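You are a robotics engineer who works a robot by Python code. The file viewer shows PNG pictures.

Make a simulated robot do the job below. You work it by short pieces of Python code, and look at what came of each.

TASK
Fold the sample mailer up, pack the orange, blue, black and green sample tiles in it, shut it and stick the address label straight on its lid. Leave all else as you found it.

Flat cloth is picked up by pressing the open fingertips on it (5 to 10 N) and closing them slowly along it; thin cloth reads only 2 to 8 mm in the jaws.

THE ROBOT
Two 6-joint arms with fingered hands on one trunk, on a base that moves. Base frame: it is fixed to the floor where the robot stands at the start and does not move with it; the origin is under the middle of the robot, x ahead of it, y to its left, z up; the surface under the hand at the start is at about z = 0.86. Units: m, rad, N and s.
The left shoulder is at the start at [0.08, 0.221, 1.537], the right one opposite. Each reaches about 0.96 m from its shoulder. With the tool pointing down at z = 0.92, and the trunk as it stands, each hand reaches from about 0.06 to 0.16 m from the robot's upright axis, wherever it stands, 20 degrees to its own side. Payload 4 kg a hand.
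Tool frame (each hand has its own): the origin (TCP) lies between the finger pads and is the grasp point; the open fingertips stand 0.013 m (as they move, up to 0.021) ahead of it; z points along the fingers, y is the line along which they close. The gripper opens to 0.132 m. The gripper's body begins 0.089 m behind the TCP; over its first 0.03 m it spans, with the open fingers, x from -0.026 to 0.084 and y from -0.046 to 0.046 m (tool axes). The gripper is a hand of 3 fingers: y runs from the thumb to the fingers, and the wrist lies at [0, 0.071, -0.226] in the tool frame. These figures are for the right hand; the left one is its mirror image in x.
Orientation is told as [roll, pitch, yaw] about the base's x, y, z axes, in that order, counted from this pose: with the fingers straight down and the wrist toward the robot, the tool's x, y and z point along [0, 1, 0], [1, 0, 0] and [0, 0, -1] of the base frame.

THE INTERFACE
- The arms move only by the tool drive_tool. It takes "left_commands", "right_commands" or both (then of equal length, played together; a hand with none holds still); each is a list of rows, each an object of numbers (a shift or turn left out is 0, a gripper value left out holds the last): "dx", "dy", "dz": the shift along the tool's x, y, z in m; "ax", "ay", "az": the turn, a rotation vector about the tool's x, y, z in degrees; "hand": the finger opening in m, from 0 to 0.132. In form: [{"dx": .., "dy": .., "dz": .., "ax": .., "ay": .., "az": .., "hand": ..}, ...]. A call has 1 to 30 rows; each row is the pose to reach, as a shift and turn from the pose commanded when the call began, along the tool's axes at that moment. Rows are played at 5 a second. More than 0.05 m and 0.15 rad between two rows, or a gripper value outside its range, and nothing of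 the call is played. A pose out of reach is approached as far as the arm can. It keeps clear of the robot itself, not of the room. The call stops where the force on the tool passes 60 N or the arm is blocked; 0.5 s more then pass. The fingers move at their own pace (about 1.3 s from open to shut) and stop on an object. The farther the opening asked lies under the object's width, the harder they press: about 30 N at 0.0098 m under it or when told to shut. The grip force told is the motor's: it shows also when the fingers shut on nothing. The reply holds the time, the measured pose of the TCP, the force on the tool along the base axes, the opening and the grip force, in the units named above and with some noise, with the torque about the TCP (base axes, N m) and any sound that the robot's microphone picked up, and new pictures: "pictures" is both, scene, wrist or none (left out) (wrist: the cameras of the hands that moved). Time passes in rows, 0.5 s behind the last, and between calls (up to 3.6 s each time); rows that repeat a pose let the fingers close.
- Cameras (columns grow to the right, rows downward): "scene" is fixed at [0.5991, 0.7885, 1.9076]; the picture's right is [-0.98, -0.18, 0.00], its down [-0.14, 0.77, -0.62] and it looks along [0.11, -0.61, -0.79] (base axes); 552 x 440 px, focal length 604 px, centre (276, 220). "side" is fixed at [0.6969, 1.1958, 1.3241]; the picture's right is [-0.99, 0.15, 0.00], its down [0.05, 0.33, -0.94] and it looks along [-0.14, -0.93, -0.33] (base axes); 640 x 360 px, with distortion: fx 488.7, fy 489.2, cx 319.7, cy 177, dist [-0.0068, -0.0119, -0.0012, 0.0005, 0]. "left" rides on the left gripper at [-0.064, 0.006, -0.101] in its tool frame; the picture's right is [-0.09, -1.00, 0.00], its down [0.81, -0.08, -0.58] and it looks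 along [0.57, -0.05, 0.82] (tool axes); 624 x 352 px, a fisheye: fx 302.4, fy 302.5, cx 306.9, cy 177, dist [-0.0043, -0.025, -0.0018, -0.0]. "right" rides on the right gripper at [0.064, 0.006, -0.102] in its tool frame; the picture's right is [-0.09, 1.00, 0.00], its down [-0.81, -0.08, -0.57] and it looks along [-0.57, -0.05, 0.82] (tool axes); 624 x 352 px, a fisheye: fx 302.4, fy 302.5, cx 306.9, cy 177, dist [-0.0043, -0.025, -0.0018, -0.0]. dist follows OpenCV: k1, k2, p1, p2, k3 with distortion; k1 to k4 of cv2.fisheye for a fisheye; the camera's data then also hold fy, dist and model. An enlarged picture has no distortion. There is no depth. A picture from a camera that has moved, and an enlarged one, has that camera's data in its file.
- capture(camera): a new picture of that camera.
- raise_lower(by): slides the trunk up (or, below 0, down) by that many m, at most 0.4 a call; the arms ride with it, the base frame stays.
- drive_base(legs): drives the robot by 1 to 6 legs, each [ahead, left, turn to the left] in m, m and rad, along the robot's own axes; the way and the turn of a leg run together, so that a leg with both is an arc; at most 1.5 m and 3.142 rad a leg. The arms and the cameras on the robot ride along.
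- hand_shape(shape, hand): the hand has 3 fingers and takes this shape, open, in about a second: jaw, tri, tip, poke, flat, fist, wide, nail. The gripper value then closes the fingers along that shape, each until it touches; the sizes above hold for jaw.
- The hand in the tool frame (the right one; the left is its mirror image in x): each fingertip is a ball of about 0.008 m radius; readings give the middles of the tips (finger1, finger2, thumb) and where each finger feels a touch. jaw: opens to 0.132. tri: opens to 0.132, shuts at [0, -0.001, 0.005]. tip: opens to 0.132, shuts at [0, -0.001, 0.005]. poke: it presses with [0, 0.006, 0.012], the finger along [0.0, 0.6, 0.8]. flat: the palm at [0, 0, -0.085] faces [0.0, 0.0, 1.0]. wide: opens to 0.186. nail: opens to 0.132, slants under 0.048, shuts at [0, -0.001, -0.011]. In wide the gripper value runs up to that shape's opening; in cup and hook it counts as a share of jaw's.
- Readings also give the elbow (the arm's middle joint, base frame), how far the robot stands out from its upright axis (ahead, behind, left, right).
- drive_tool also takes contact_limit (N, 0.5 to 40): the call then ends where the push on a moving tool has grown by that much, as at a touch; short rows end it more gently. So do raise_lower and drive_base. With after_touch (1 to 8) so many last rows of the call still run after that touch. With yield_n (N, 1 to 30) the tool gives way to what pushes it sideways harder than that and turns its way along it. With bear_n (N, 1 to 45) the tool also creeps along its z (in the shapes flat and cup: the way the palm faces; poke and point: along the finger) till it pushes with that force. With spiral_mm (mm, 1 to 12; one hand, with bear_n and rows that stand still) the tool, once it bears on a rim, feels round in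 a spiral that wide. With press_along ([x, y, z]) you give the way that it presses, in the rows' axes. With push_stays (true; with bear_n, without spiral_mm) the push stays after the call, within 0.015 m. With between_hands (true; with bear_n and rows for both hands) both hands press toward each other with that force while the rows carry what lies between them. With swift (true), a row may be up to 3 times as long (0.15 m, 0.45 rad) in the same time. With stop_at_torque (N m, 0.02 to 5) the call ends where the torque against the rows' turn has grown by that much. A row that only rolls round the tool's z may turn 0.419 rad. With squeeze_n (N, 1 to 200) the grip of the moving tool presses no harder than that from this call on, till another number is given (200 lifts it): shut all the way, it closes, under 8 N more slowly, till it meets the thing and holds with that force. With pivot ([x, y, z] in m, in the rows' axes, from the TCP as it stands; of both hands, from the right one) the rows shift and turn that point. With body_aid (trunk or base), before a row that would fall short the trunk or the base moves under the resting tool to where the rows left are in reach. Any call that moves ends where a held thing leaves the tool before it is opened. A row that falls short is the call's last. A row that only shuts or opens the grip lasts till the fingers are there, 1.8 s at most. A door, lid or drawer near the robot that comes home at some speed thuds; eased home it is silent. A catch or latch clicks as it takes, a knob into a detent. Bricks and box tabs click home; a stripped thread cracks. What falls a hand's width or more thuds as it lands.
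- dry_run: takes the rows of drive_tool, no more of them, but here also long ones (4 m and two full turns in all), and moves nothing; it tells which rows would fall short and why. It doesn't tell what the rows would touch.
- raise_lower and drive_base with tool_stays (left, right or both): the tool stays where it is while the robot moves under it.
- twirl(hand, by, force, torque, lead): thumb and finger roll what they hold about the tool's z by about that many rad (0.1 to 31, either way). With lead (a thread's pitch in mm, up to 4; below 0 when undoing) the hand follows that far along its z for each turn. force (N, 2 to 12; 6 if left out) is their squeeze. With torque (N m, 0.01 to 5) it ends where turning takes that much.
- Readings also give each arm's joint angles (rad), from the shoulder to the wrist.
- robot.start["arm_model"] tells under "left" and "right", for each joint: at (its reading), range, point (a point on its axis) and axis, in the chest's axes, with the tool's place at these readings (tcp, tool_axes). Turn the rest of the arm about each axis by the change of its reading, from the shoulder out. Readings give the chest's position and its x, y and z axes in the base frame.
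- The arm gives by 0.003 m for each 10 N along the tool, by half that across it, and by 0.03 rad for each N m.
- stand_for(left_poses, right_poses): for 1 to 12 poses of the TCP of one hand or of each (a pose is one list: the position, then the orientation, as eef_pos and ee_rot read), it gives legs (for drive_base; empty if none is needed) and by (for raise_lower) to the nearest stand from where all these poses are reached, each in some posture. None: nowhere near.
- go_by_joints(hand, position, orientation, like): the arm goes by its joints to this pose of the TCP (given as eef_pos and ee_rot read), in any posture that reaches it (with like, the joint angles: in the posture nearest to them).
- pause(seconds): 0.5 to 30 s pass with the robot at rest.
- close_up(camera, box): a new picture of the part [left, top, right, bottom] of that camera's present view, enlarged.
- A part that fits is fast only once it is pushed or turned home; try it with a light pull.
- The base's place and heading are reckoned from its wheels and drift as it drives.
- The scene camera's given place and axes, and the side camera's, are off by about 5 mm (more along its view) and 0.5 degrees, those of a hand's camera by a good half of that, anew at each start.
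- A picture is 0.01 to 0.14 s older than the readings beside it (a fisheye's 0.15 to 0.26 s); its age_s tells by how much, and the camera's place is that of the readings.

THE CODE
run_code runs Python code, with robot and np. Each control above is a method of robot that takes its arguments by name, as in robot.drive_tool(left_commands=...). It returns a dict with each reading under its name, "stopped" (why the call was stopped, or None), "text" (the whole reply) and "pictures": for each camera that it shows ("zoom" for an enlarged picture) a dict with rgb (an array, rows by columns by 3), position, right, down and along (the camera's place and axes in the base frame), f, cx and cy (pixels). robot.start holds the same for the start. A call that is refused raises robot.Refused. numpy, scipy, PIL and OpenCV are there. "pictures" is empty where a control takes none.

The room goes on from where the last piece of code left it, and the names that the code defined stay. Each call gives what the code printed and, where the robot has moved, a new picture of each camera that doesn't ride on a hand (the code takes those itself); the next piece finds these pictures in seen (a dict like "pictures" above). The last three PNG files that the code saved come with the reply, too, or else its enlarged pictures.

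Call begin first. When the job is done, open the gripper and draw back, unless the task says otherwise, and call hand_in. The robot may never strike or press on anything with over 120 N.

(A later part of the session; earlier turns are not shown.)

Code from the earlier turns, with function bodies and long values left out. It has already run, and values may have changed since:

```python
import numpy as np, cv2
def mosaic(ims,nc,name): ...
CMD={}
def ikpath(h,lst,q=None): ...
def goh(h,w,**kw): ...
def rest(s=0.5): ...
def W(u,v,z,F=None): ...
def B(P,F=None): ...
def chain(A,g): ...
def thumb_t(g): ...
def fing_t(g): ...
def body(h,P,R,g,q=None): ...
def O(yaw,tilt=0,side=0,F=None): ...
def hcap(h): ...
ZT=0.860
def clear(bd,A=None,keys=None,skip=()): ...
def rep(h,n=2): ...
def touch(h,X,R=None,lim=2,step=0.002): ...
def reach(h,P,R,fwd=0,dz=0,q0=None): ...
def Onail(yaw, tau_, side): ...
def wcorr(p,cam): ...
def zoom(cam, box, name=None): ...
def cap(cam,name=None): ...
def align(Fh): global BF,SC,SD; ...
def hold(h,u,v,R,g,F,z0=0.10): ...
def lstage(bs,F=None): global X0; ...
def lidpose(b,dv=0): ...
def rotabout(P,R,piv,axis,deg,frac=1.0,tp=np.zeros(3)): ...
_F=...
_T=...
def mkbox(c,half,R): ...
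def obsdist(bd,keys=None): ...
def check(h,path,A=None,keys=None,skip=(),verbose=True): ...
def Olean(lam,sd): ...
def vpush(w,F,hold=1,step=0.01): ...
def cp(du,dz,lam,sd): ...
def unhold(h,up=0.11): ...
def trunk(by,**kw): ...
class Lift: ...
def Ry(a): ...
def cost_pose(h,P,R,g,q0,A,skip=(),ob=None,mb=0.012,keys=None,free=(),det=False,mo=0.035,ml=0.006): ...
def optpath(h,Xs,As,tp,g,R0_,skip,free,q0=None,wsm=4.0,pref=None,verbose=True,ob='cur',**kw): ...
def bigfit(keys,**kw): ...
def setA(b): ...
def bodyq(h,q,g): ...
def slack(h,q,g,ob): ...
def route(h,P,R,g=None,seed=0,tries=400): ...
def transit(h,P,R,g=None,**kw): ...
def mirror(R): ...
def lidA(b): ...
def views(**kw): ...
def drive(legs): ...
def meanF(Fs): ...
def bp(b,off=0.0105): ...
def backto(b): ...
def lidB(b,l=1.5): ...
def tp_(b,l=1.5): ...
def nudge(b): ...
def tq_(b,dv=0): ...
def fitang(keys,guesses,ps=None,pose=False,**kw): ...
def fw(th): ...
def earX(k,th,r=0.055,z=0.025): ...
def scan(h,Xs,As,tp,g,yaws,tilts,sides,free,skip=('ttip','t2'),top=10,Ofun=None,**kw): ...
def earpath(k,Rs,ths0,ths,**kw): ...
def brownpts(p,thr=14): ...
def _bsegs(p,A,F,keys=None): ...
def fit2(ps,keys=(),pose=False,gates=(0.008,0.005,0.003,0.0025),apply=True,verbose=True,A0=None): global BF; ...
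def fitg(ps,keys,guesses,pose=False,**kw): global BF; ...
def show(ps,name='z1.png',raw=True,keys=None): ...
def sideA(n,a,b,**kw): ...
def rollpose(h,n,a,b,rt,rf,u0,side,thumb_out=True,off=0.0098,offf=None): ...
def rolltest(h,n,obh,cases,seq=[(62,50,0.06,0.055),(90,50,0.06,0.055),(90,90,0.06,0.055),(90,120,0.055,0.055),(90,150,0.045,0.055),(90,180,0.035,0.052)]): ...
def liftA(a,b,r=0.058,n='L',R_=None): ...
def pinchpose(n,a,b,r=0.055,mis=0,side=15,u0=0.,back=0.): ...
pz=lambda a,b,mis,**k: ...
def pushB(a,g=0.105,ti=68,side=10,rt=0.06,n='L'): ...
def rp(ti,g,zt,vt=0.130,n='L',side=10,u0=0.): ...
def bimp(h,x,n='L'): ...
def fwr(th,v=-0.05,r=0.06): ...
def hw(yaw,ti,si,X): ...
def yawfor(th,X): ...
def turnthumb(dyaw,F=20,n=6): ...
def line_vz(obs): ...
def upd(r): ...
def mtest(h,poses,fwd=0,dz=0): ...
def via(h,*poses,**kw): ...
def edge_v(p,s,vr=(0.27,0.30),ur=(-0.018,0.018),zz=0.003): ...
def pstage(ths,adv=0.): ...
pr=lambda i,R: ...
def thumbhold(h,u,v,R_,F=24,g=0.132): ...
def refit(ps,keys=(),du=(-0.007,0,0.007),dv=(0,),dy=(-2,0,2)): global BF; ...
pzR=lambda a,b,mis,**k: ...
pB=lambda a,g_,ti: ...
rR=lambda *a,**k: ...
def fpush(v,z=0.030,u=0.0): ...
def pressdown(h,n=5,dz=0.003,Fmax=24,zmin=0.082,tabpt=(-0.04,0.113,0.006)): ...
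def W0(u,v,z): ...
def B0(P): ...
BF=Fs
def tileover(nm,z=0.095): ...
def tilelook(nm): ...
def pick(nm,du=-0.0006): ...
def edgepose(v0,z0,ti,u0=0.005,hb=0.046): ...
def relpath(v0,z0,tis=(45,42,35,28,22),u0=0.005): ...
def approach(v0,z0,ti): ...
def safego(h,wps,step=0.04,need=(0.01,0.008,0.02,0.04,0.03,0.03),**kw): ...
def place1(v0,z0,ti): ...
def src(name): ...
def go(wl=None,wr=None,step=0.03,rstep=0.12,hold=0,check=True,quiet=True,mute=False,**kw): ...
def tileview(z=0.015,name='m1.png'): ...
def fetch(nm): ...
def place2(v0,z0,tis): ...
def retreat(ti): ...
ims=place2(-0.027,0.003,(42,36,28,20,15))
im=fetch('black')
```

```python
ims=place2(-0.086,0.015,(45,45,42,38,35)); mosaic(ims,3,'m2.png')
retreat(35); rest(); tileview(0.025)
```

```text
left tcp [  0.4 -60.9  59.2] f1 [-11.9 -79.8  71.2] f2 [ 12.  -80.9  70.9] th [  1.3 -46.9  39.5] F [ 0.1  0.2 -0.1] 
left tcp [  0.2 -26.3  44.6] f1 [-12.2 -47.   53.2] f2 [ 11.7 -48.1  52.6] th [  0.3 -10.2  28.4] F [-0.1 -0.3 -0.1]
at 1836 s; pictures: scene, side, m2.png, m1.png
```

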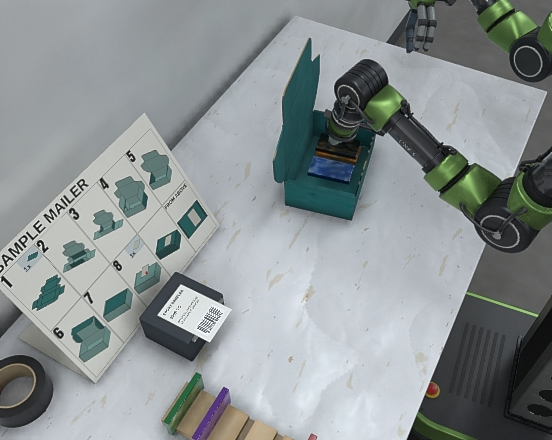

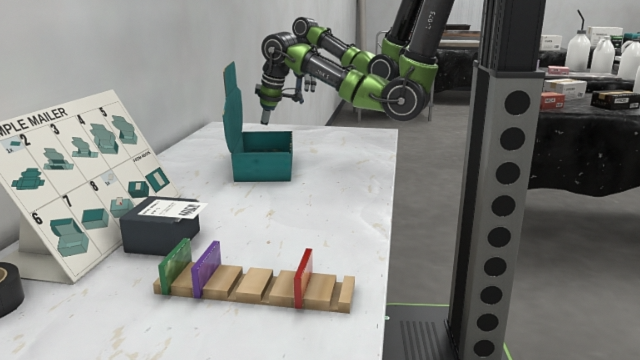

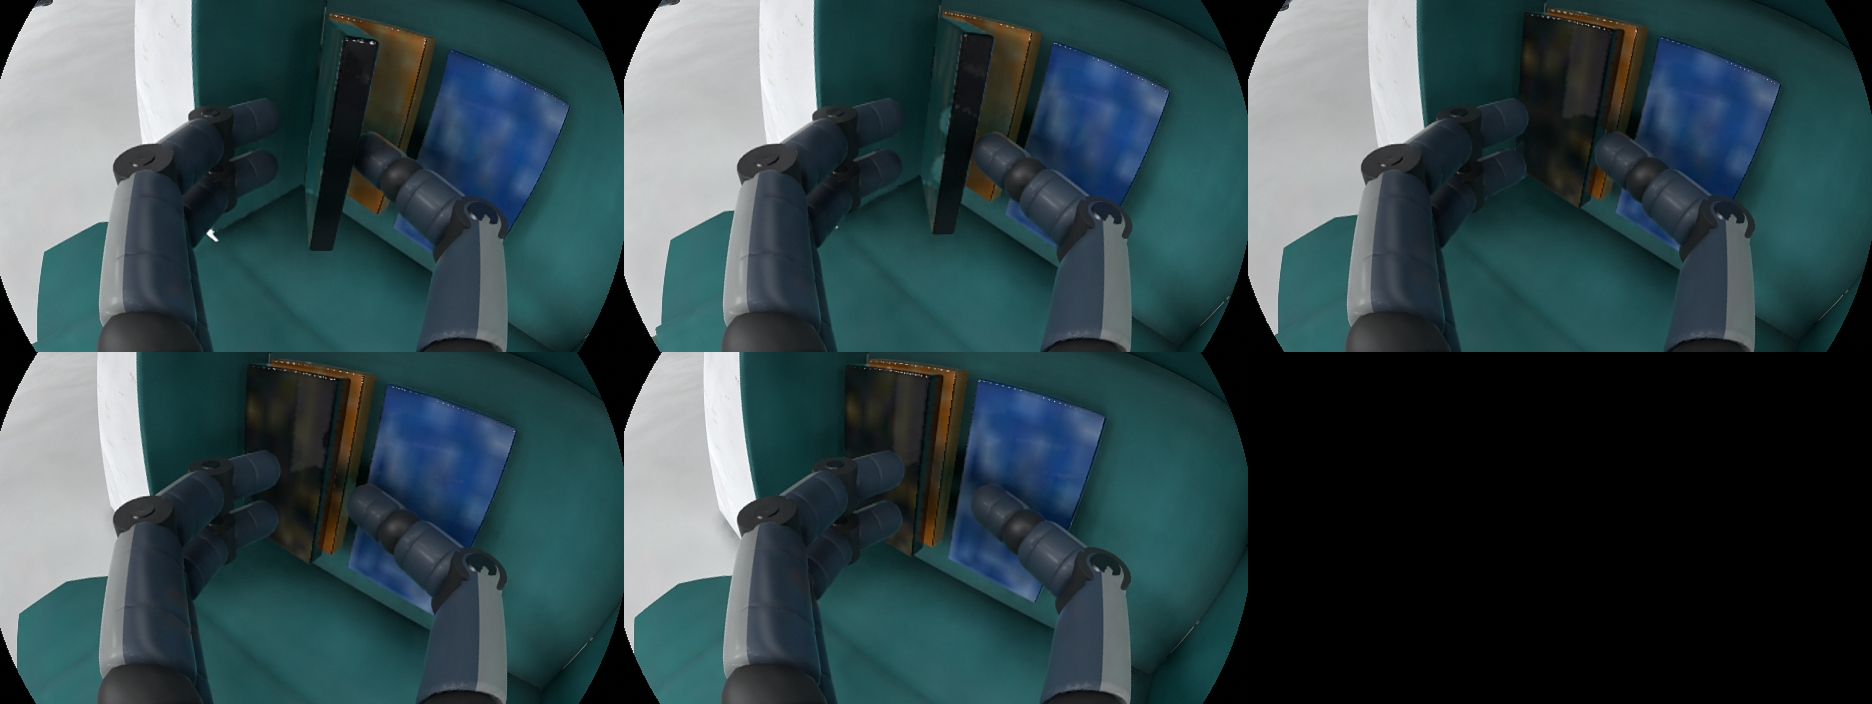

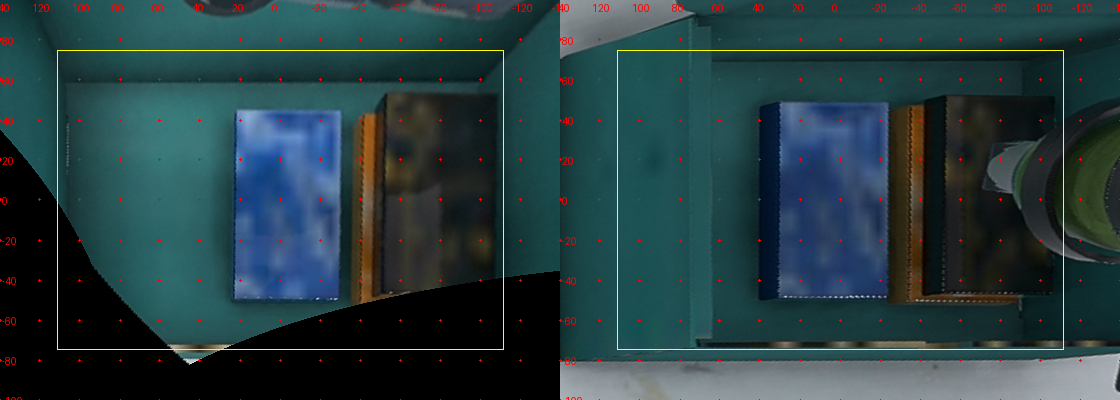

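```python
for v0,ti,tis in [(-0.014,40,(40,33,24,15,10)),(-0.018,42,(42,35,26,17,12))]:
    P,R_=edgepose(v0,0.013,ti,0.0)
    w=[(P,R_,0.008)]+relpath(v0,0.013,tis,0.0)
    q=None
    for x in w:
        qs,e,m=ikpath('left',[x],q=np.array([-0.39,0.34,0,1.67,-0.08,-1.8,-1.12]) if q is None else q); q=qs[-1]
        print(v0,round(e,4),round(m,2),clear(body('left',*x,q))[:2])
im=fetch('green'); mosaic([im],1,'m1.png')
```

```text
-0.014 0.0 0.3 [(0.0167, 'inL', 't0'), (0.0173, 'spL', 't0')]
-0.014 0.0 0.29 [(0.016, 'inL', 't0'), (0.0169, 'spL', 't0')]
-0.014 0.0 0.21 [(0.0142, 'inL', 't0'), (0.0154, 'spL', 't0')]
-0.014 0.0 0.17 [(0.0138, 'inL', 't0'), (0.0153, 'spL', 't0')]
-0.014 0.0 0.14 [(0.0151, 'inL', 't1'), (0.0155, 'floor', 'ttip')]
-0.014 0.0 0.11 [(0.0048, 'inL', 't1'), (0.0079, 'spL', 't0')]
-0.018 0.0 0.32 [(0.0162, 'inL', 't0'), (0.0168, 'spL', 'palm')]
-0.018 0.0 0.31 [(0.0173, 'tuck', 'wrist'), (0.0174, 'inL', 't0')]
-0.018 0.0 0.23 [(0.0163, 'inL', 't0'), (0.0172, 'tuck', 'wrist')]
-0.018 0.0 0.18 [(0.0164, 'inL', 't0'), (0.0172, 'tuck', 'wrist')]
-0.018 0.0 0.15 [(0.0155, 'floor', 'ttip'), (0.0173, 'tuck', 'wrist')]
-0.018 0.0 0.12 [(0.0073, 'inL', 't1'), (0.0102, 'spL', 't0')]
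at 1849 s; pictures: scene, side, m1.png
```

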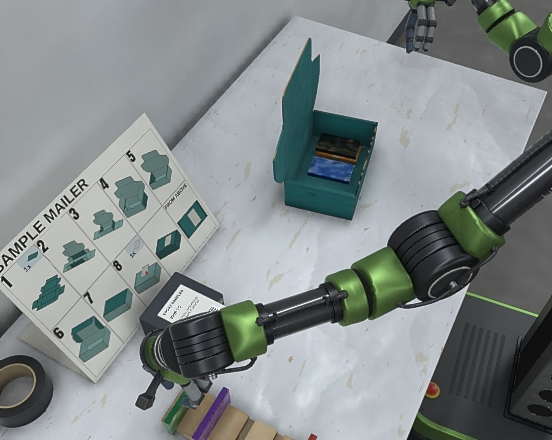

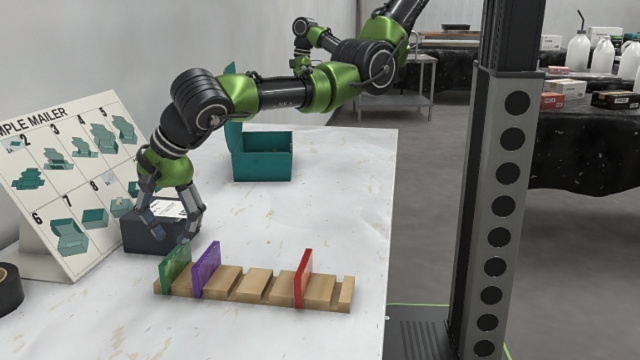

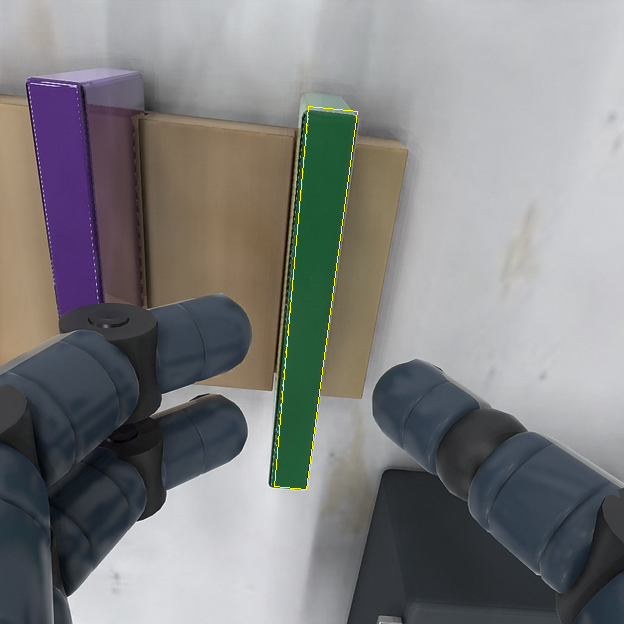

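```python
pick('green')
ok=place1(-0.014,0.013,40)
mosaic([hcap('left')['rgb']],1,'m1.png')
```

```text
green gap 0.0084 grip 15.3 F [-0.5 -0.1 -0.1] [[-0.0107, 0.0061, 0.0049], [0.0124, 0.0053, 0.0051], [0.0002, -0.0061, 0.0034]]
  lifted: gap 0.0085 F [-0.07 -0.01 -0.59]
held gap 0.0083 [[-0.0108, 0.0061, 0.0048], [0.0117, 0.0057, 0.0049], [-0.0001, -0.006, 0.0037]]
left tcp [ 0.5  9.2 52. ] f1 [-11.4  -2.4  54.5] f2 [12.1 -2.2 55.1] th [ 0.3 16.3 41.6] F [-0.   0.7  0.4] [[-0.0114, 0.006, 0.0052], [0.0121, 0.0057, 0.0045], [0.0001, -0.0056, 0.0042]]
  touched True dz -0.1
at 1879 s; pictures: scene, side, m1.png
```

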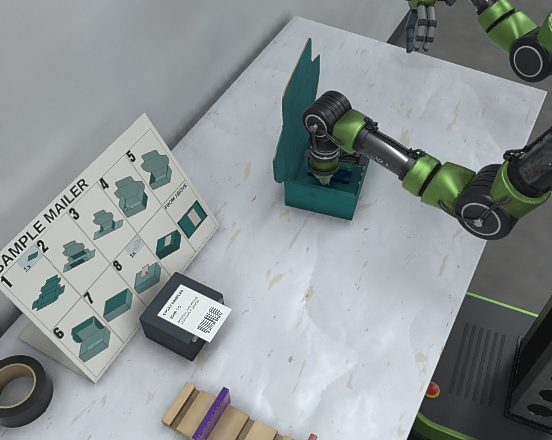

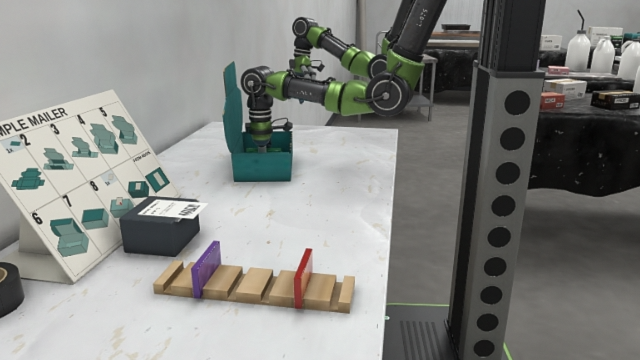

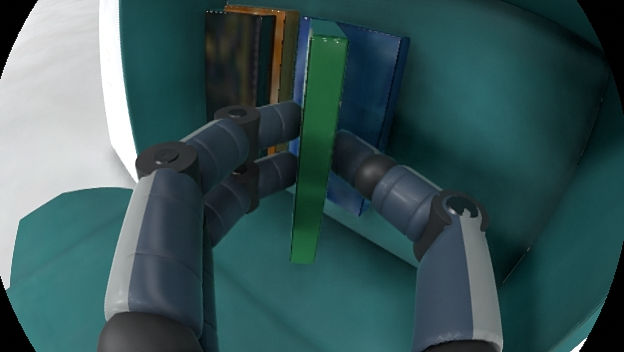

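```python
ims=place2(-0.014,0.013,(40,33,24,15)); mosaic(ims,2,'m2.png')
retreat(15); rest(); tileview(0.025)
```

```text
left tcp [-0.2 10.6 54.4] f1 [-12.7  -9.2  65.1] f2 [11.7 -9.6 65.4] th [-0.1 25.7 36.6] F [ 0.   0.4 -0.8] 
left tcp [-0.5 26.4 35.9] f1 [-13.    4.   37.3] f2 [11.4  3.5 37.3] th [-0.5 47.6 26.1] F [-0.2  0.3 -0.2]
at 1890 s; pictures: scene, side, m2.png, m1.png
```

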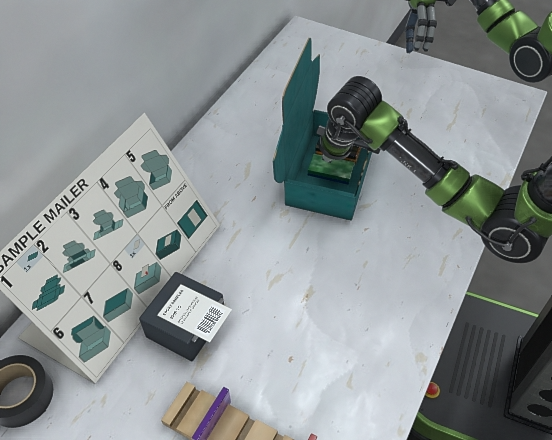

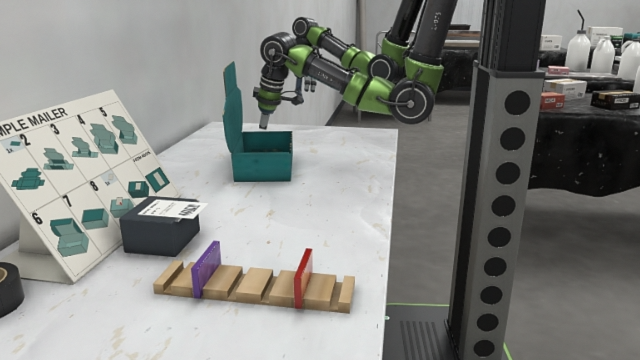

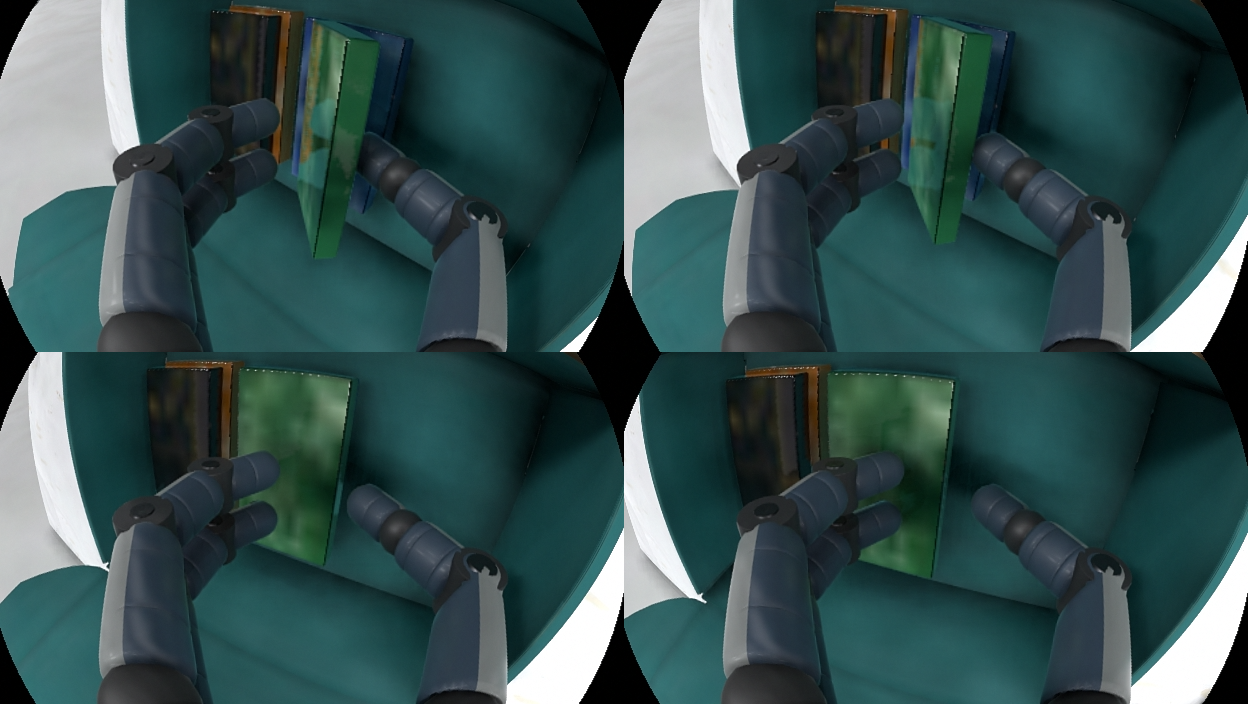

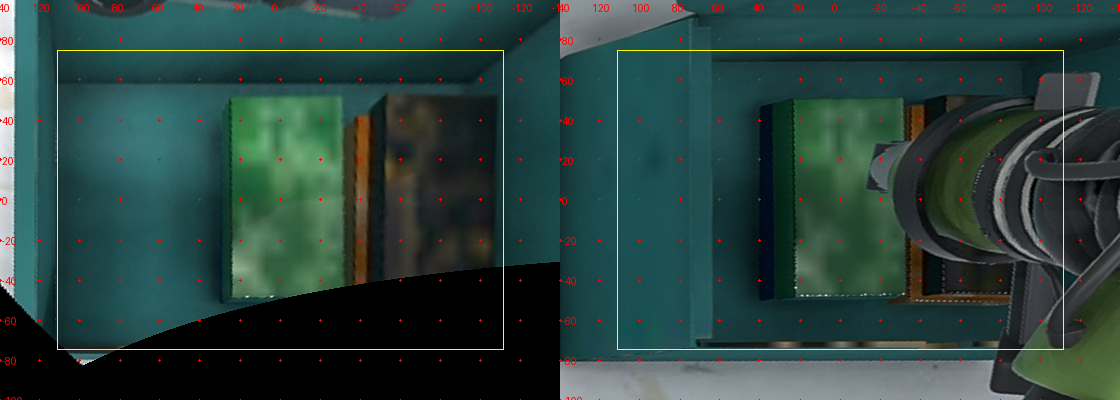

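```python
for ti in (25,30,35,40):
  for g in (0.004,0.012):
    for v in (-0.072,-0.054):
        R_=O(-90,ti,0); P=W(0.003,v,0.034)-R_@thumb_t(g)
        qs,e,m=ikpath('left',[(P,R_,g)],q=np.array([-0.39,0.34,0,1.67,-0.08,-1.8,-1.12])); bd=body('left',P,R_,g,qs[-1])
        low=(bd[0][:,2]-bd[1])-ZT; o=np.argsort(low)[:4]
        print(ti,g,v,round(e,4),round(m,2),clear(bd)[:2],[(str(bd[2][i]),round(low[i]*1000,1)) for i in o], np.round(B(P+R_@fing_t(g))*1000))
```

```text
25 0.004 -0.072 0.0 0.24 [(0.0046, 'inR', 'f1'), (0.0064, 'spR', 'f1')] [('ttip', np.float64(26.0)), ('t2', np.float64(29.7)), ('t2', np.float64(33.7)), ('ftip', np.float64(33.7))] [  3. -91.  42.]
25 0.004 -0.054 0.0 0.23 [(0.0142, 'tuck', 'wrist'), (0.0226, 'inR', 'f1')] [('ttip', np.float64(26.0)), ('t2', np.float64(29.7)), ('t2', np.float64(33.7)), ('ftip', np.float64(33.7))] [  3. -73.  42.]
25 0.012 -0.072 0.0 0.24 [(-0.0019, 'inR', 'f1'), (-0.0, 'spR', 'f1')] [('ttip', np.float64(26.0)), ('t2', np.float64(29.9)), ('t2', np.float64(34.1)), ('ftip', np.float64(37.3))] [  3. -99.  45.]
25 0.012 -0.054 0.0 0.22 [(0.0142, 'tuck', 'wrist'), (0.0161, 'inR', 'f1')] [('ttip', np.float64(26.0)), ('t2', np.float64(29.9)), ('t2', np.float64(34.1)), ('ftip', np.float64(37.3))] [  3. -81.  45.]
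30 0.004 -0.072 0.0 0.28 [(0.0077, 'inR', 'f2'), (0.0105, 'spR', 'f1')] [('ttip', np.float64(26.0)), ('t2', np.float64(29.1)), ('t2', np.float64(32.5)), ('ftip', np.float64(35.3))] [  3. -90.  43.]
30 0.004 -0.054 0.0 0.27 [(0.0143, 'tuck', 'wrist'), (0.023, 'floor', 'ttip')] [('ttip', np.float64(26.0)), ('t2', np.float64(29.1)), ('t2', np.float64(32.5)), ('ftip', np.float64(35.3))] [  3. -72.  43.]
30 0.012 -0.072 0.0 0.28 [(0.0015, 'inR', 'f2'), (0.0034, 'spR', 'f1')] [('ttip', np.float64(26.0)), ('t2', np.float64(29.3)), ('t2', np.float64(32.9)), ('t2', np.float64(36.5))] [  3. -98.  48.]
30 0.012 -0.054 0.0 0.26 [(0.0143, 'tuck', 'wrist'), (0.0195, 'inR', 'f2')] [('ttip', np.float64(26.0)), ('t2', np.float64(29.3)), ('t2', np.float64(32.9)), ('t2', np.float64(36.5))] [  3. -80.  48.]
35 0.004 -0.072 0.0 0.32 [(0.0105, 'inR', 'f2'), (0.0135, 'spR', 'f1')] [('ttip', np.float64(26.0)), ('t2', np.float64(28.5)), ('t2', np.float64(31.3)), ('t2', np.float64(34.1))] [  3. -89.  45.]
35 0.004 -0.054 0.0 0.31 [(0.0143, 'tuck', 'wrist'), (0.023, 'floor', 'ttip')] [('ttip', np.float64(26.0)), ('t2', np.float64(28.5)), ('t2', np.float64(31.3)), ('t2', np.float64(34.1))] [  3. -71.  45.]
35 0.012 -0.072 0.0 0.32 [(0.0047, 'inR', 'f2'), (0.0073, 'spR', 'f1')] [('ttip', np.float64(26.0)), ('t2', np.float64(28.7)), ('t2', np.float64(31.7)), ('t2', np.float64(34.6))] [  3. -96.  50.]
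35 0.012 -0.054 0.0 0.31 [(0.0143, 'tuck', 'wrist'), (0.0227, 'inR', 'f2')] [('ttip', np.float64(26.0)), ('t2', np.float64(28.7)), ('t2', np.float64(31.7)), ('t2', np.float64(34.6))] [  3. -78.  50.]
40 0.004 -0.072 0.0 0.37 [(0.0134, 'inR', 'f2'), (0.0143, 'tuck', 'wrist')] [('ttip', np.float64(26.0)), ('t2', np.float64(27.9)), ('t2', np.float64(30.0)), ('t2', np.float64(32.2))] [  3. -88.  46.]
40 0.004 -0.054 0.0 0.36 [(0.0143, 'tuck', 'wrist'), (0.023, 'floor', 'ttip')] [('ttip', np.float64(26.0)), ('t2', np.float64(27.9)), ('t2', np.float64(30.0)), ('t2', np.float64(32.2))] [  3. -70.  46.]
40 0.012 -0.072 0.0 0.37 [(0.0081, 'inR', 'f2'), (0.0104, 'spR', 'f2')] [('ttip', np.float64(26.0)), ('t2', np.float64(28.0)), ('t2', np.float64(30.3)), ('t2', np.float64(32.7))] [  3. -95.  52.]
40 0.012 -0.054 0.0 0.36 [(0.0143, 'tuck', 'wrist'), (0.023, 'floor', 'ttip')] [('ttip', np.float64(26.0)), ('t2', np.float64(28.0)), ('t2', np.float64(30.3)), ('t2', np.float64(32.7))] [  3. -77.  52.]
at 1890 s; pictures: none, as the robot has not moved
```

```python
g=0.004; R_=O(-90,35,0); P=W(0.003,-0.072,0.034)-R_@thumb_t(g)
r=safego('left',[(W(-0.005,-0.05,0.12),O(-90,42,5),g),(P+[0,0,0.03],R_,g)],step=0.02,need=(0.005,0.003,0.02,0.04,0.03,0.0))
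goh('left',[(P+[0,0,0.008],)],step=0.006,hold=1); rest()
ok=touch('left',P-[0,0,0.005],lim=1.2,step=0.001); rep('left',2); i0=hcap('left')['rgb']
P=CMD['left'][0]
goh('left',[(P+BF['R']@[0,0.019,0],)],step=0.002,hold=1); rep('left',2); i1=hcap('left')['rgb']
mosaic([i0,i1],2,'m1.png')
```

```text
left tcp [  2.7 -79.8  44.6] f1 [ -9.4 -91.2  46. ] f2 [ 13.8 -90.1  46. ] th [  2.5 -73.2  35. ] F [ 0.2 -0.   1.9] [None, None, [0.0026, -0.0106, 0.0149]]
left tcp [  2.4 -60.7  45.4] f1 [ -9.6 -72.2  46.8] f2 [ 13.6 -71.   46.7] th [  2.5 -53.8  35.3] F [-0.4 -0.6  1.7] [None, None, [0.002, -0.0116, 0.0146]]
at 1902 s; pictures: scene, side, m1.png
```

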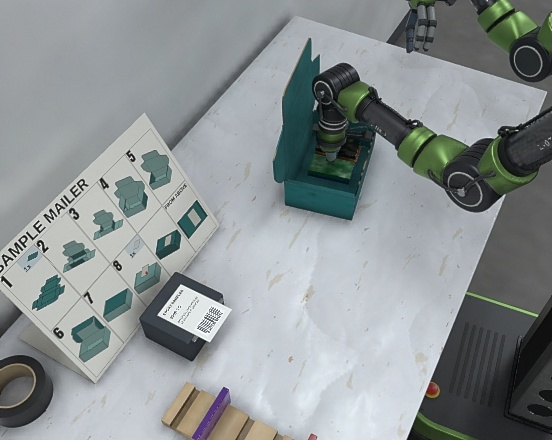

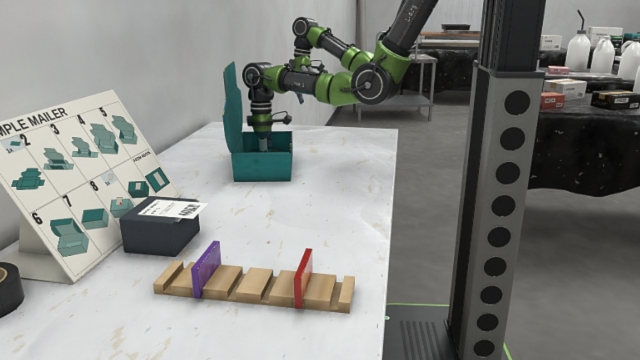

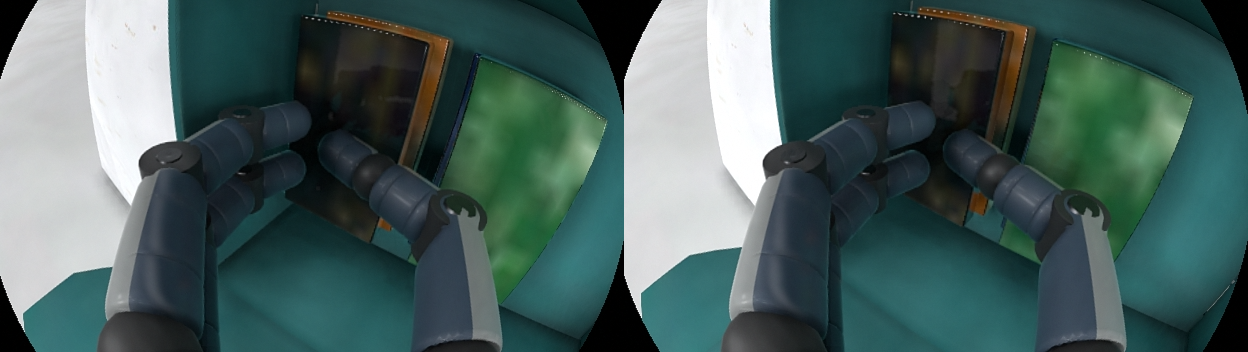

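```python
P,R_,_=CMD['left']; goh('left',[(P+[0,0,0.012],)],step=0.004)
g=0.004; R_=O(-90,46,0); P=W(0.003,-0.075,0.035)-R_@thumb_t(g)
r=safego('left',[(P+[0,0,0.008],R_,g)],step=0.01,need=(0.005,0.003,0.02,0.04,0.03,0.0),hold=1); rest()
ok=touch('left',P-[0,0,0.005],lim=1.5,step=0.001); rep('left',2); i0=hcap('left')['rgb']
P=CMD['left'][0]
goh('left',[(P+BF['R']@[0,0.019,0],)],step=0.002,hold=1); rep('left',2); i1=hcap('left')['rgb']
mosaic([i0,i1],2,'m1.png')
```

```text
left tcp [  4.5 -80.2  46.9] f1 [ -7.6 -91.2  50.3] f2 [ 15.6 -90.   50.1] th [  4.7 -75.4  36.6] F [0.5 0.4 2.2] [None, None, [-0.0004, -0.0171, 0.0093]]
left tcp [  3.3 -61.1  45.4] f1 [ -8.7 -72.   48.8] f2 [ 14.5 -71.   48.6] th [  3.1 -57.4  34.4] F [ 0.2 -1.1  3.5] [None, None, [0.0005, -0.017, 0.0092]]
at 1913 s; pictures: scene, side, m1.png
```

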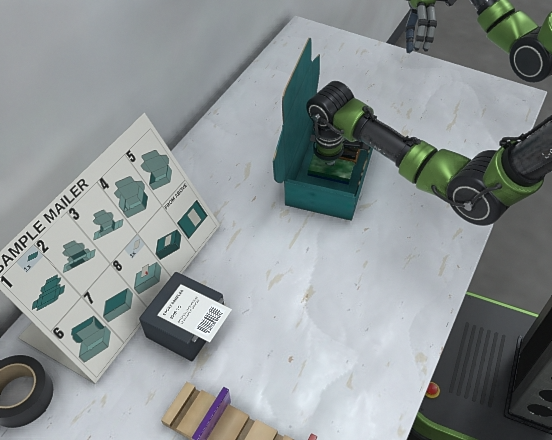

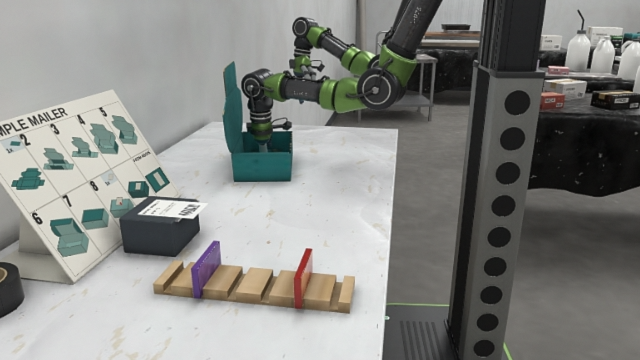

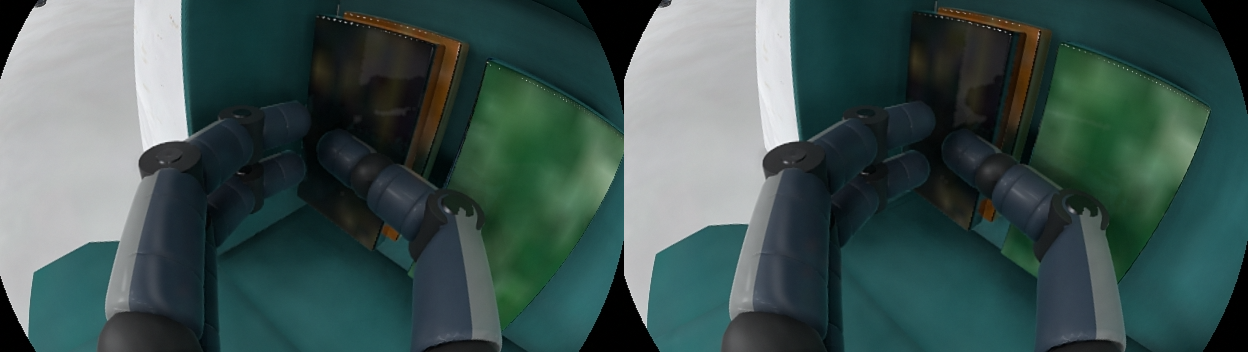

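```python
P,R_,_=CMD['left']; goh('left',[(P+[0,0,0.012],)],step=0.004); goh('left',[(P+[0,0,0.04],)],step=0.01)
for g in (0.004,0.05,0.08,0.1,0.12,0.132):
    cf=np.array(chain(_F,g)); ct=np.array(chain(_T,g)); df=cf[3]-cf[2]; dt=ct[3]-ct[2]
    print(g,np.round(cf*1000).tolist(),np.round(ct*1000).tolist(),'f ang out',round(np.degrees(np.arctan2(df[0],df[1])),1),'t ang out',round(np.degrees(np.arctan2(-dt[0],dt[1])),1))
for ti in (0,4,7):
    g=0.132
    for v in (-0.080,-0.061):
        R_=O(-90,ti,0); P=W(0.003,v,0.0345)-R_@fing_t(g)
        qs,e,m=ikpath('left',[(P,R_,g)],q=np.array([-0.39,0.34,0,1.67,-0.08,-1.8,-1.12])); bd=body('left',P,R_,g,qs[-1])
        print(ti,g,v,round(e,4),round(m,2),clear(bd)[:3], np.round(B(P+R_@thumb_t(g))*1000))
```

```text
0.004 [[29.0, -92.0], [40.0, -42.0], [26.0, -10.0], [10.0, 5.0]] [[-31.0, -91.0], [-43.0, -42.0], [-24.0, -15.0], [-11.0, 4.0]] f ang out -48.2 t ang out -33.7
0.05 [[29.0, -92.0], [55.0, -49.0], [47.0, -13.0], [33.0, 5.0]] [[-31.0, -91.0], [-57.0, -49.0], [-42.0, -17.0], [-34.0, 4.0]] f ang out -38.0 t ang out -21.0
0.08 [[29.0, -92.0], [59.0, -51.0], [58.0, -15.0], [48.0, 5.0]] [[-31.0, -91.0], [-62.0, -51.0], [-54.0, -19.0], [-49.0, 4.0]] f ang out -26.9 t ang out -12.7
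0.1 [[29.0, -92.0], [60.0, -52.0], [64.0, -16.0], [58.0, 5.0]] [[-31.0, -91.0], [-63.0, -52.0], [-61.0, -19.0], [-59.0, 4.0]] f ang out -16.3 t ang out -4.7
0.12 [[29.0, -92.0], [60.0, -51.0], [69.0, -17.0], [68.0, 5.0]] [[-31.0, -91.0], [-62.0, -51.0], [-67.0, -18.0], [-69.0, 4.0]] f ang out -2.9 t ang out 6.2
0.132 [[29.0, -92.0], [60.0, -51.0], [72.0, -18.0], [74.0, 5.0]] [[-31.0, -91.0], [-61.0, -51.0], [-70.0, -18.0], [-75.0, 4.0]] f ang out 5.0 t ang out 12.8
0 0.132 -0.08 0.0 0.05 [(0.0143, 'tuck', 'wrist'), (0.0235, 'floor', 'ftip'), (0.0249, 'inR', 'ftip')] [ 3. 69. 35.]
0 0.132 -0.061 0.0 0.05 [(0.0143, 'tuck', 'wrist'), (0.0165, 'inL', 'ttip'), (0.0212, 'beL', 'ttip')] [ 3. 88. 35.]
4 0.132 -0.08 0.0 0.08 [(0.0141, 'floor', 'ttip'), (0.0143, 'tuck', 'wrist'), (0.0245, 'lid', 'wrist')] [ 3. 69. 25.]
4 0.132 -0.061 0.0 0.08 [(0.0141, 'floor', 'ttip'), (0.0143, 'tuck', 'wrist'), (0.0168, 'inL', 'ttip')] [ 3. 88. 25.]
7 0.132 -0.08 0.0 0.11 [(0.0063, 'floor', 'ttip'), (0.0143, 'tuck', 'wrist'), (0.0239, 'lid', 'wrist')] [ 3. 68. 17.]
7 0.132 -0.061 0.0 0.11 [(0.0063, 'floor', 'ttip'), (0.0143, 'tuck', 'wrist'), (0.0175, 'inL', 'ttip')] [ 3. 87. 17.]
at 1915 s; pictures: scene, side
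```

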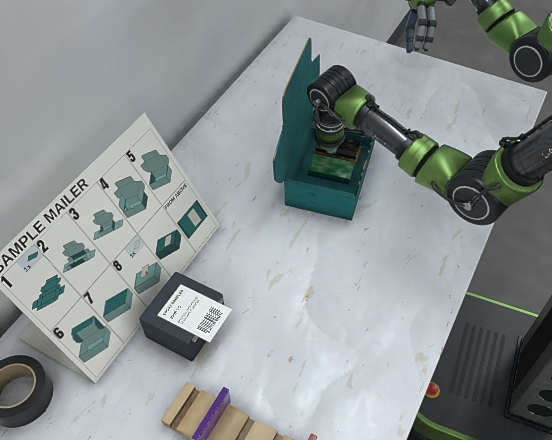

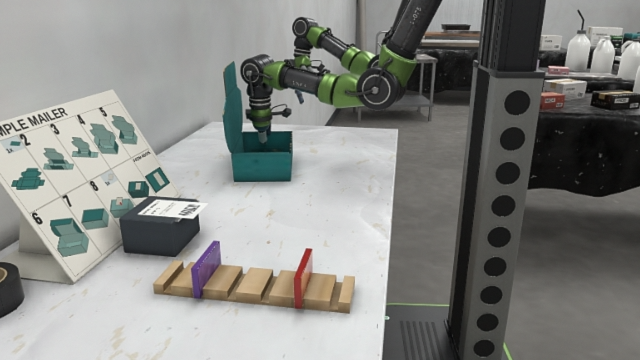

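```python
r=safego('left',[(W(-0.005,-0.03,0.10),O(-90,35,0),0.004)],step=0.02,need=(0.005,0.003,0.02,0.04,0.03,0.0))
trunk(0.06)
g=0.132; R_=O(-90,6.5,0); P=W(0.003,-0.080,0.035)-R_@fing_t(g)
r=safego('left',[(W(0.0,-0.005,0.125),O(-90,12,0),g),(P+[0,0,0.05],R_,g),(P+[0,0,0.008],R_,g)],step=0.015,need=(0.005,0.003,0.02,0.04,0.03,0.0),hold=1); rest()
ok=touch('left',P-[0,0,0.005],lim=1.5,step=0.001); rep('left',2); i0=hcap('left')['rgb']
P=CMD['left'][0]
goh('left',[(P+BF['R']@[0,0.019,0],)],step=0.002,hold=1); rep('left',2); i1=hcap('left')['rgb']
mosaic([i0,i1],2,'m1.png')
```

```text
[] None [-0.79, 0.05]
left tcp [ 3.7 -6.4 32.4] f1 [ -7.7 -79.6  36.4] f2 [ 15.5 -80.6  35.9] th [ 3.4 67.7 19.6] F [0.5 0.1 0.8] [[-0.0123, 0.0728, 0.0128], None, None]
left tcp [ 2.2 12.1 30. ] f1 [ -9.9 -62.9  33.1] f2 [ 14.2 -62.8  34.4] th [ 2.  86.1 17. ] F [ 0.1 -0.   1.2] [[-0.0124, 0.0729, 0.0127], [0.0122, 0.0725, 0.0127], None]
at 1929 s; pictures: scene, side, m1.png
```

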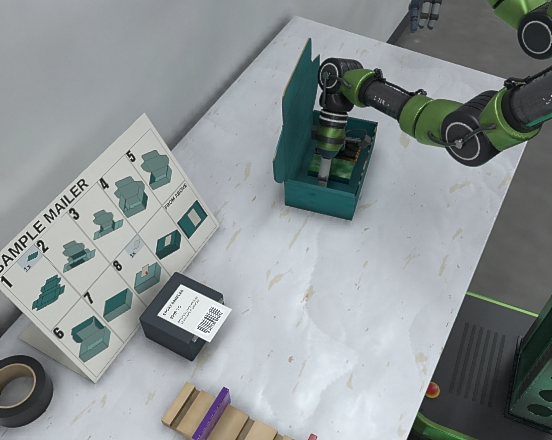

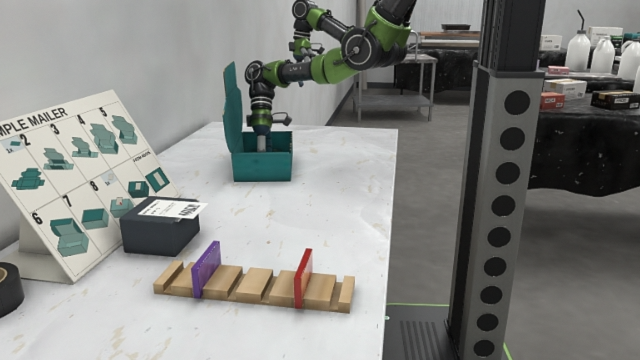

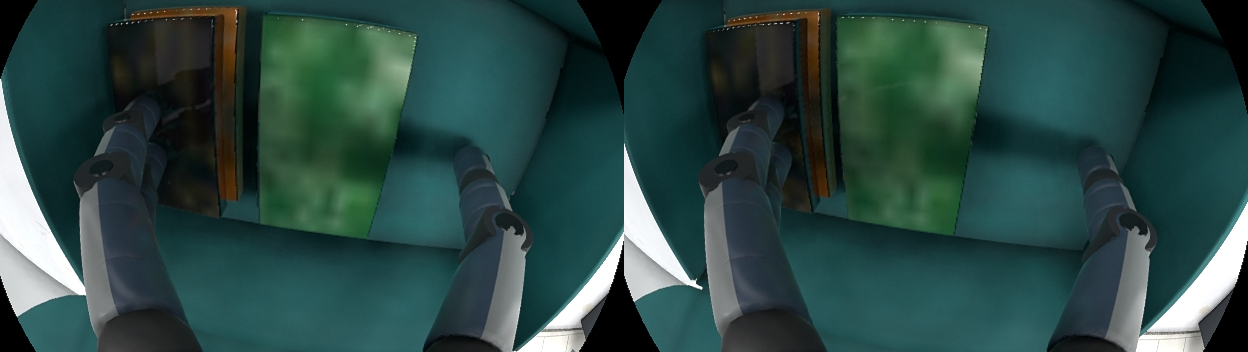

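```python
P,R_,_=CMD['left']; goh('left',[(P+[0,0,0.008],)],step=0.004)
g=0.132; R_=O(-90,5.5,0); P=W(0.003,-0.082,0.034)-R_@fing_t(g)
goh('left',[(P+[0,0,0.006],R_,g)],step=0.008,hold=1); rest()
ok=touch('left',P-[0,0,0.006],lim=4,step=0.001); rep('left',2); i0=hcap('left')['rgb']
P=CMD['left'][0]
for k in (0.005,0.012,0.020):
    goh('left',[(P+BF['R']@[0,k,0],)],step=0.002,hold=1); rep('left',1)
i1=hcap('left')['rgb']
mosaic([i0,i1],2,'m1.png')
```

```text
left tcp [ 2.5 -8.2 32.2] f1 [ -9.  -82.1  34.1] f2 [ 14.9 -82.6  35. ] th [ 2.2 66.1 20.5] F [ 0.1 -0.1  2.7] [[-0.012, 0.0735, 0.0124], [0.0116, 0.0727, 0.0123], None]
left tcp [ 3.9 -3.1 30.9] f1 [ -7.7 -77.   32.8] f2 [ 16.2 -77.6  33.7] th [ 3.8 71.2 19.2] F [ 0.1 -0.6  2. ] [[-0.0121, 0.0733, 0.0119], [0.0125, 0.0727, 0.0115], None]
left tcp [ 2.7  3.2 31.9] f1 [ -8.8 -70.7  33.7] f2 [ 15.1 -71.2  34.6] th [ 2.6 77.5 20.3] F [-0.1 -0.7  2.3] [[-0.0113, 0.0728, 0.0121], [0.0121, 0.0731, 0.0117], None]
left tcp [ 3.  11.9 31.2] f1 [ -8.5 -62.   33. ] f2 [ 15.4 -62.6  33.9] th [ 2.8 86.2 19.6] F [ 0.5 -0.8  1.7] [[-0.0123, 0.0734, 0.0115], [0.0121, 0.0729, 0.0106], None]
at 1942 s; pictures: scene, side, m1.png
```

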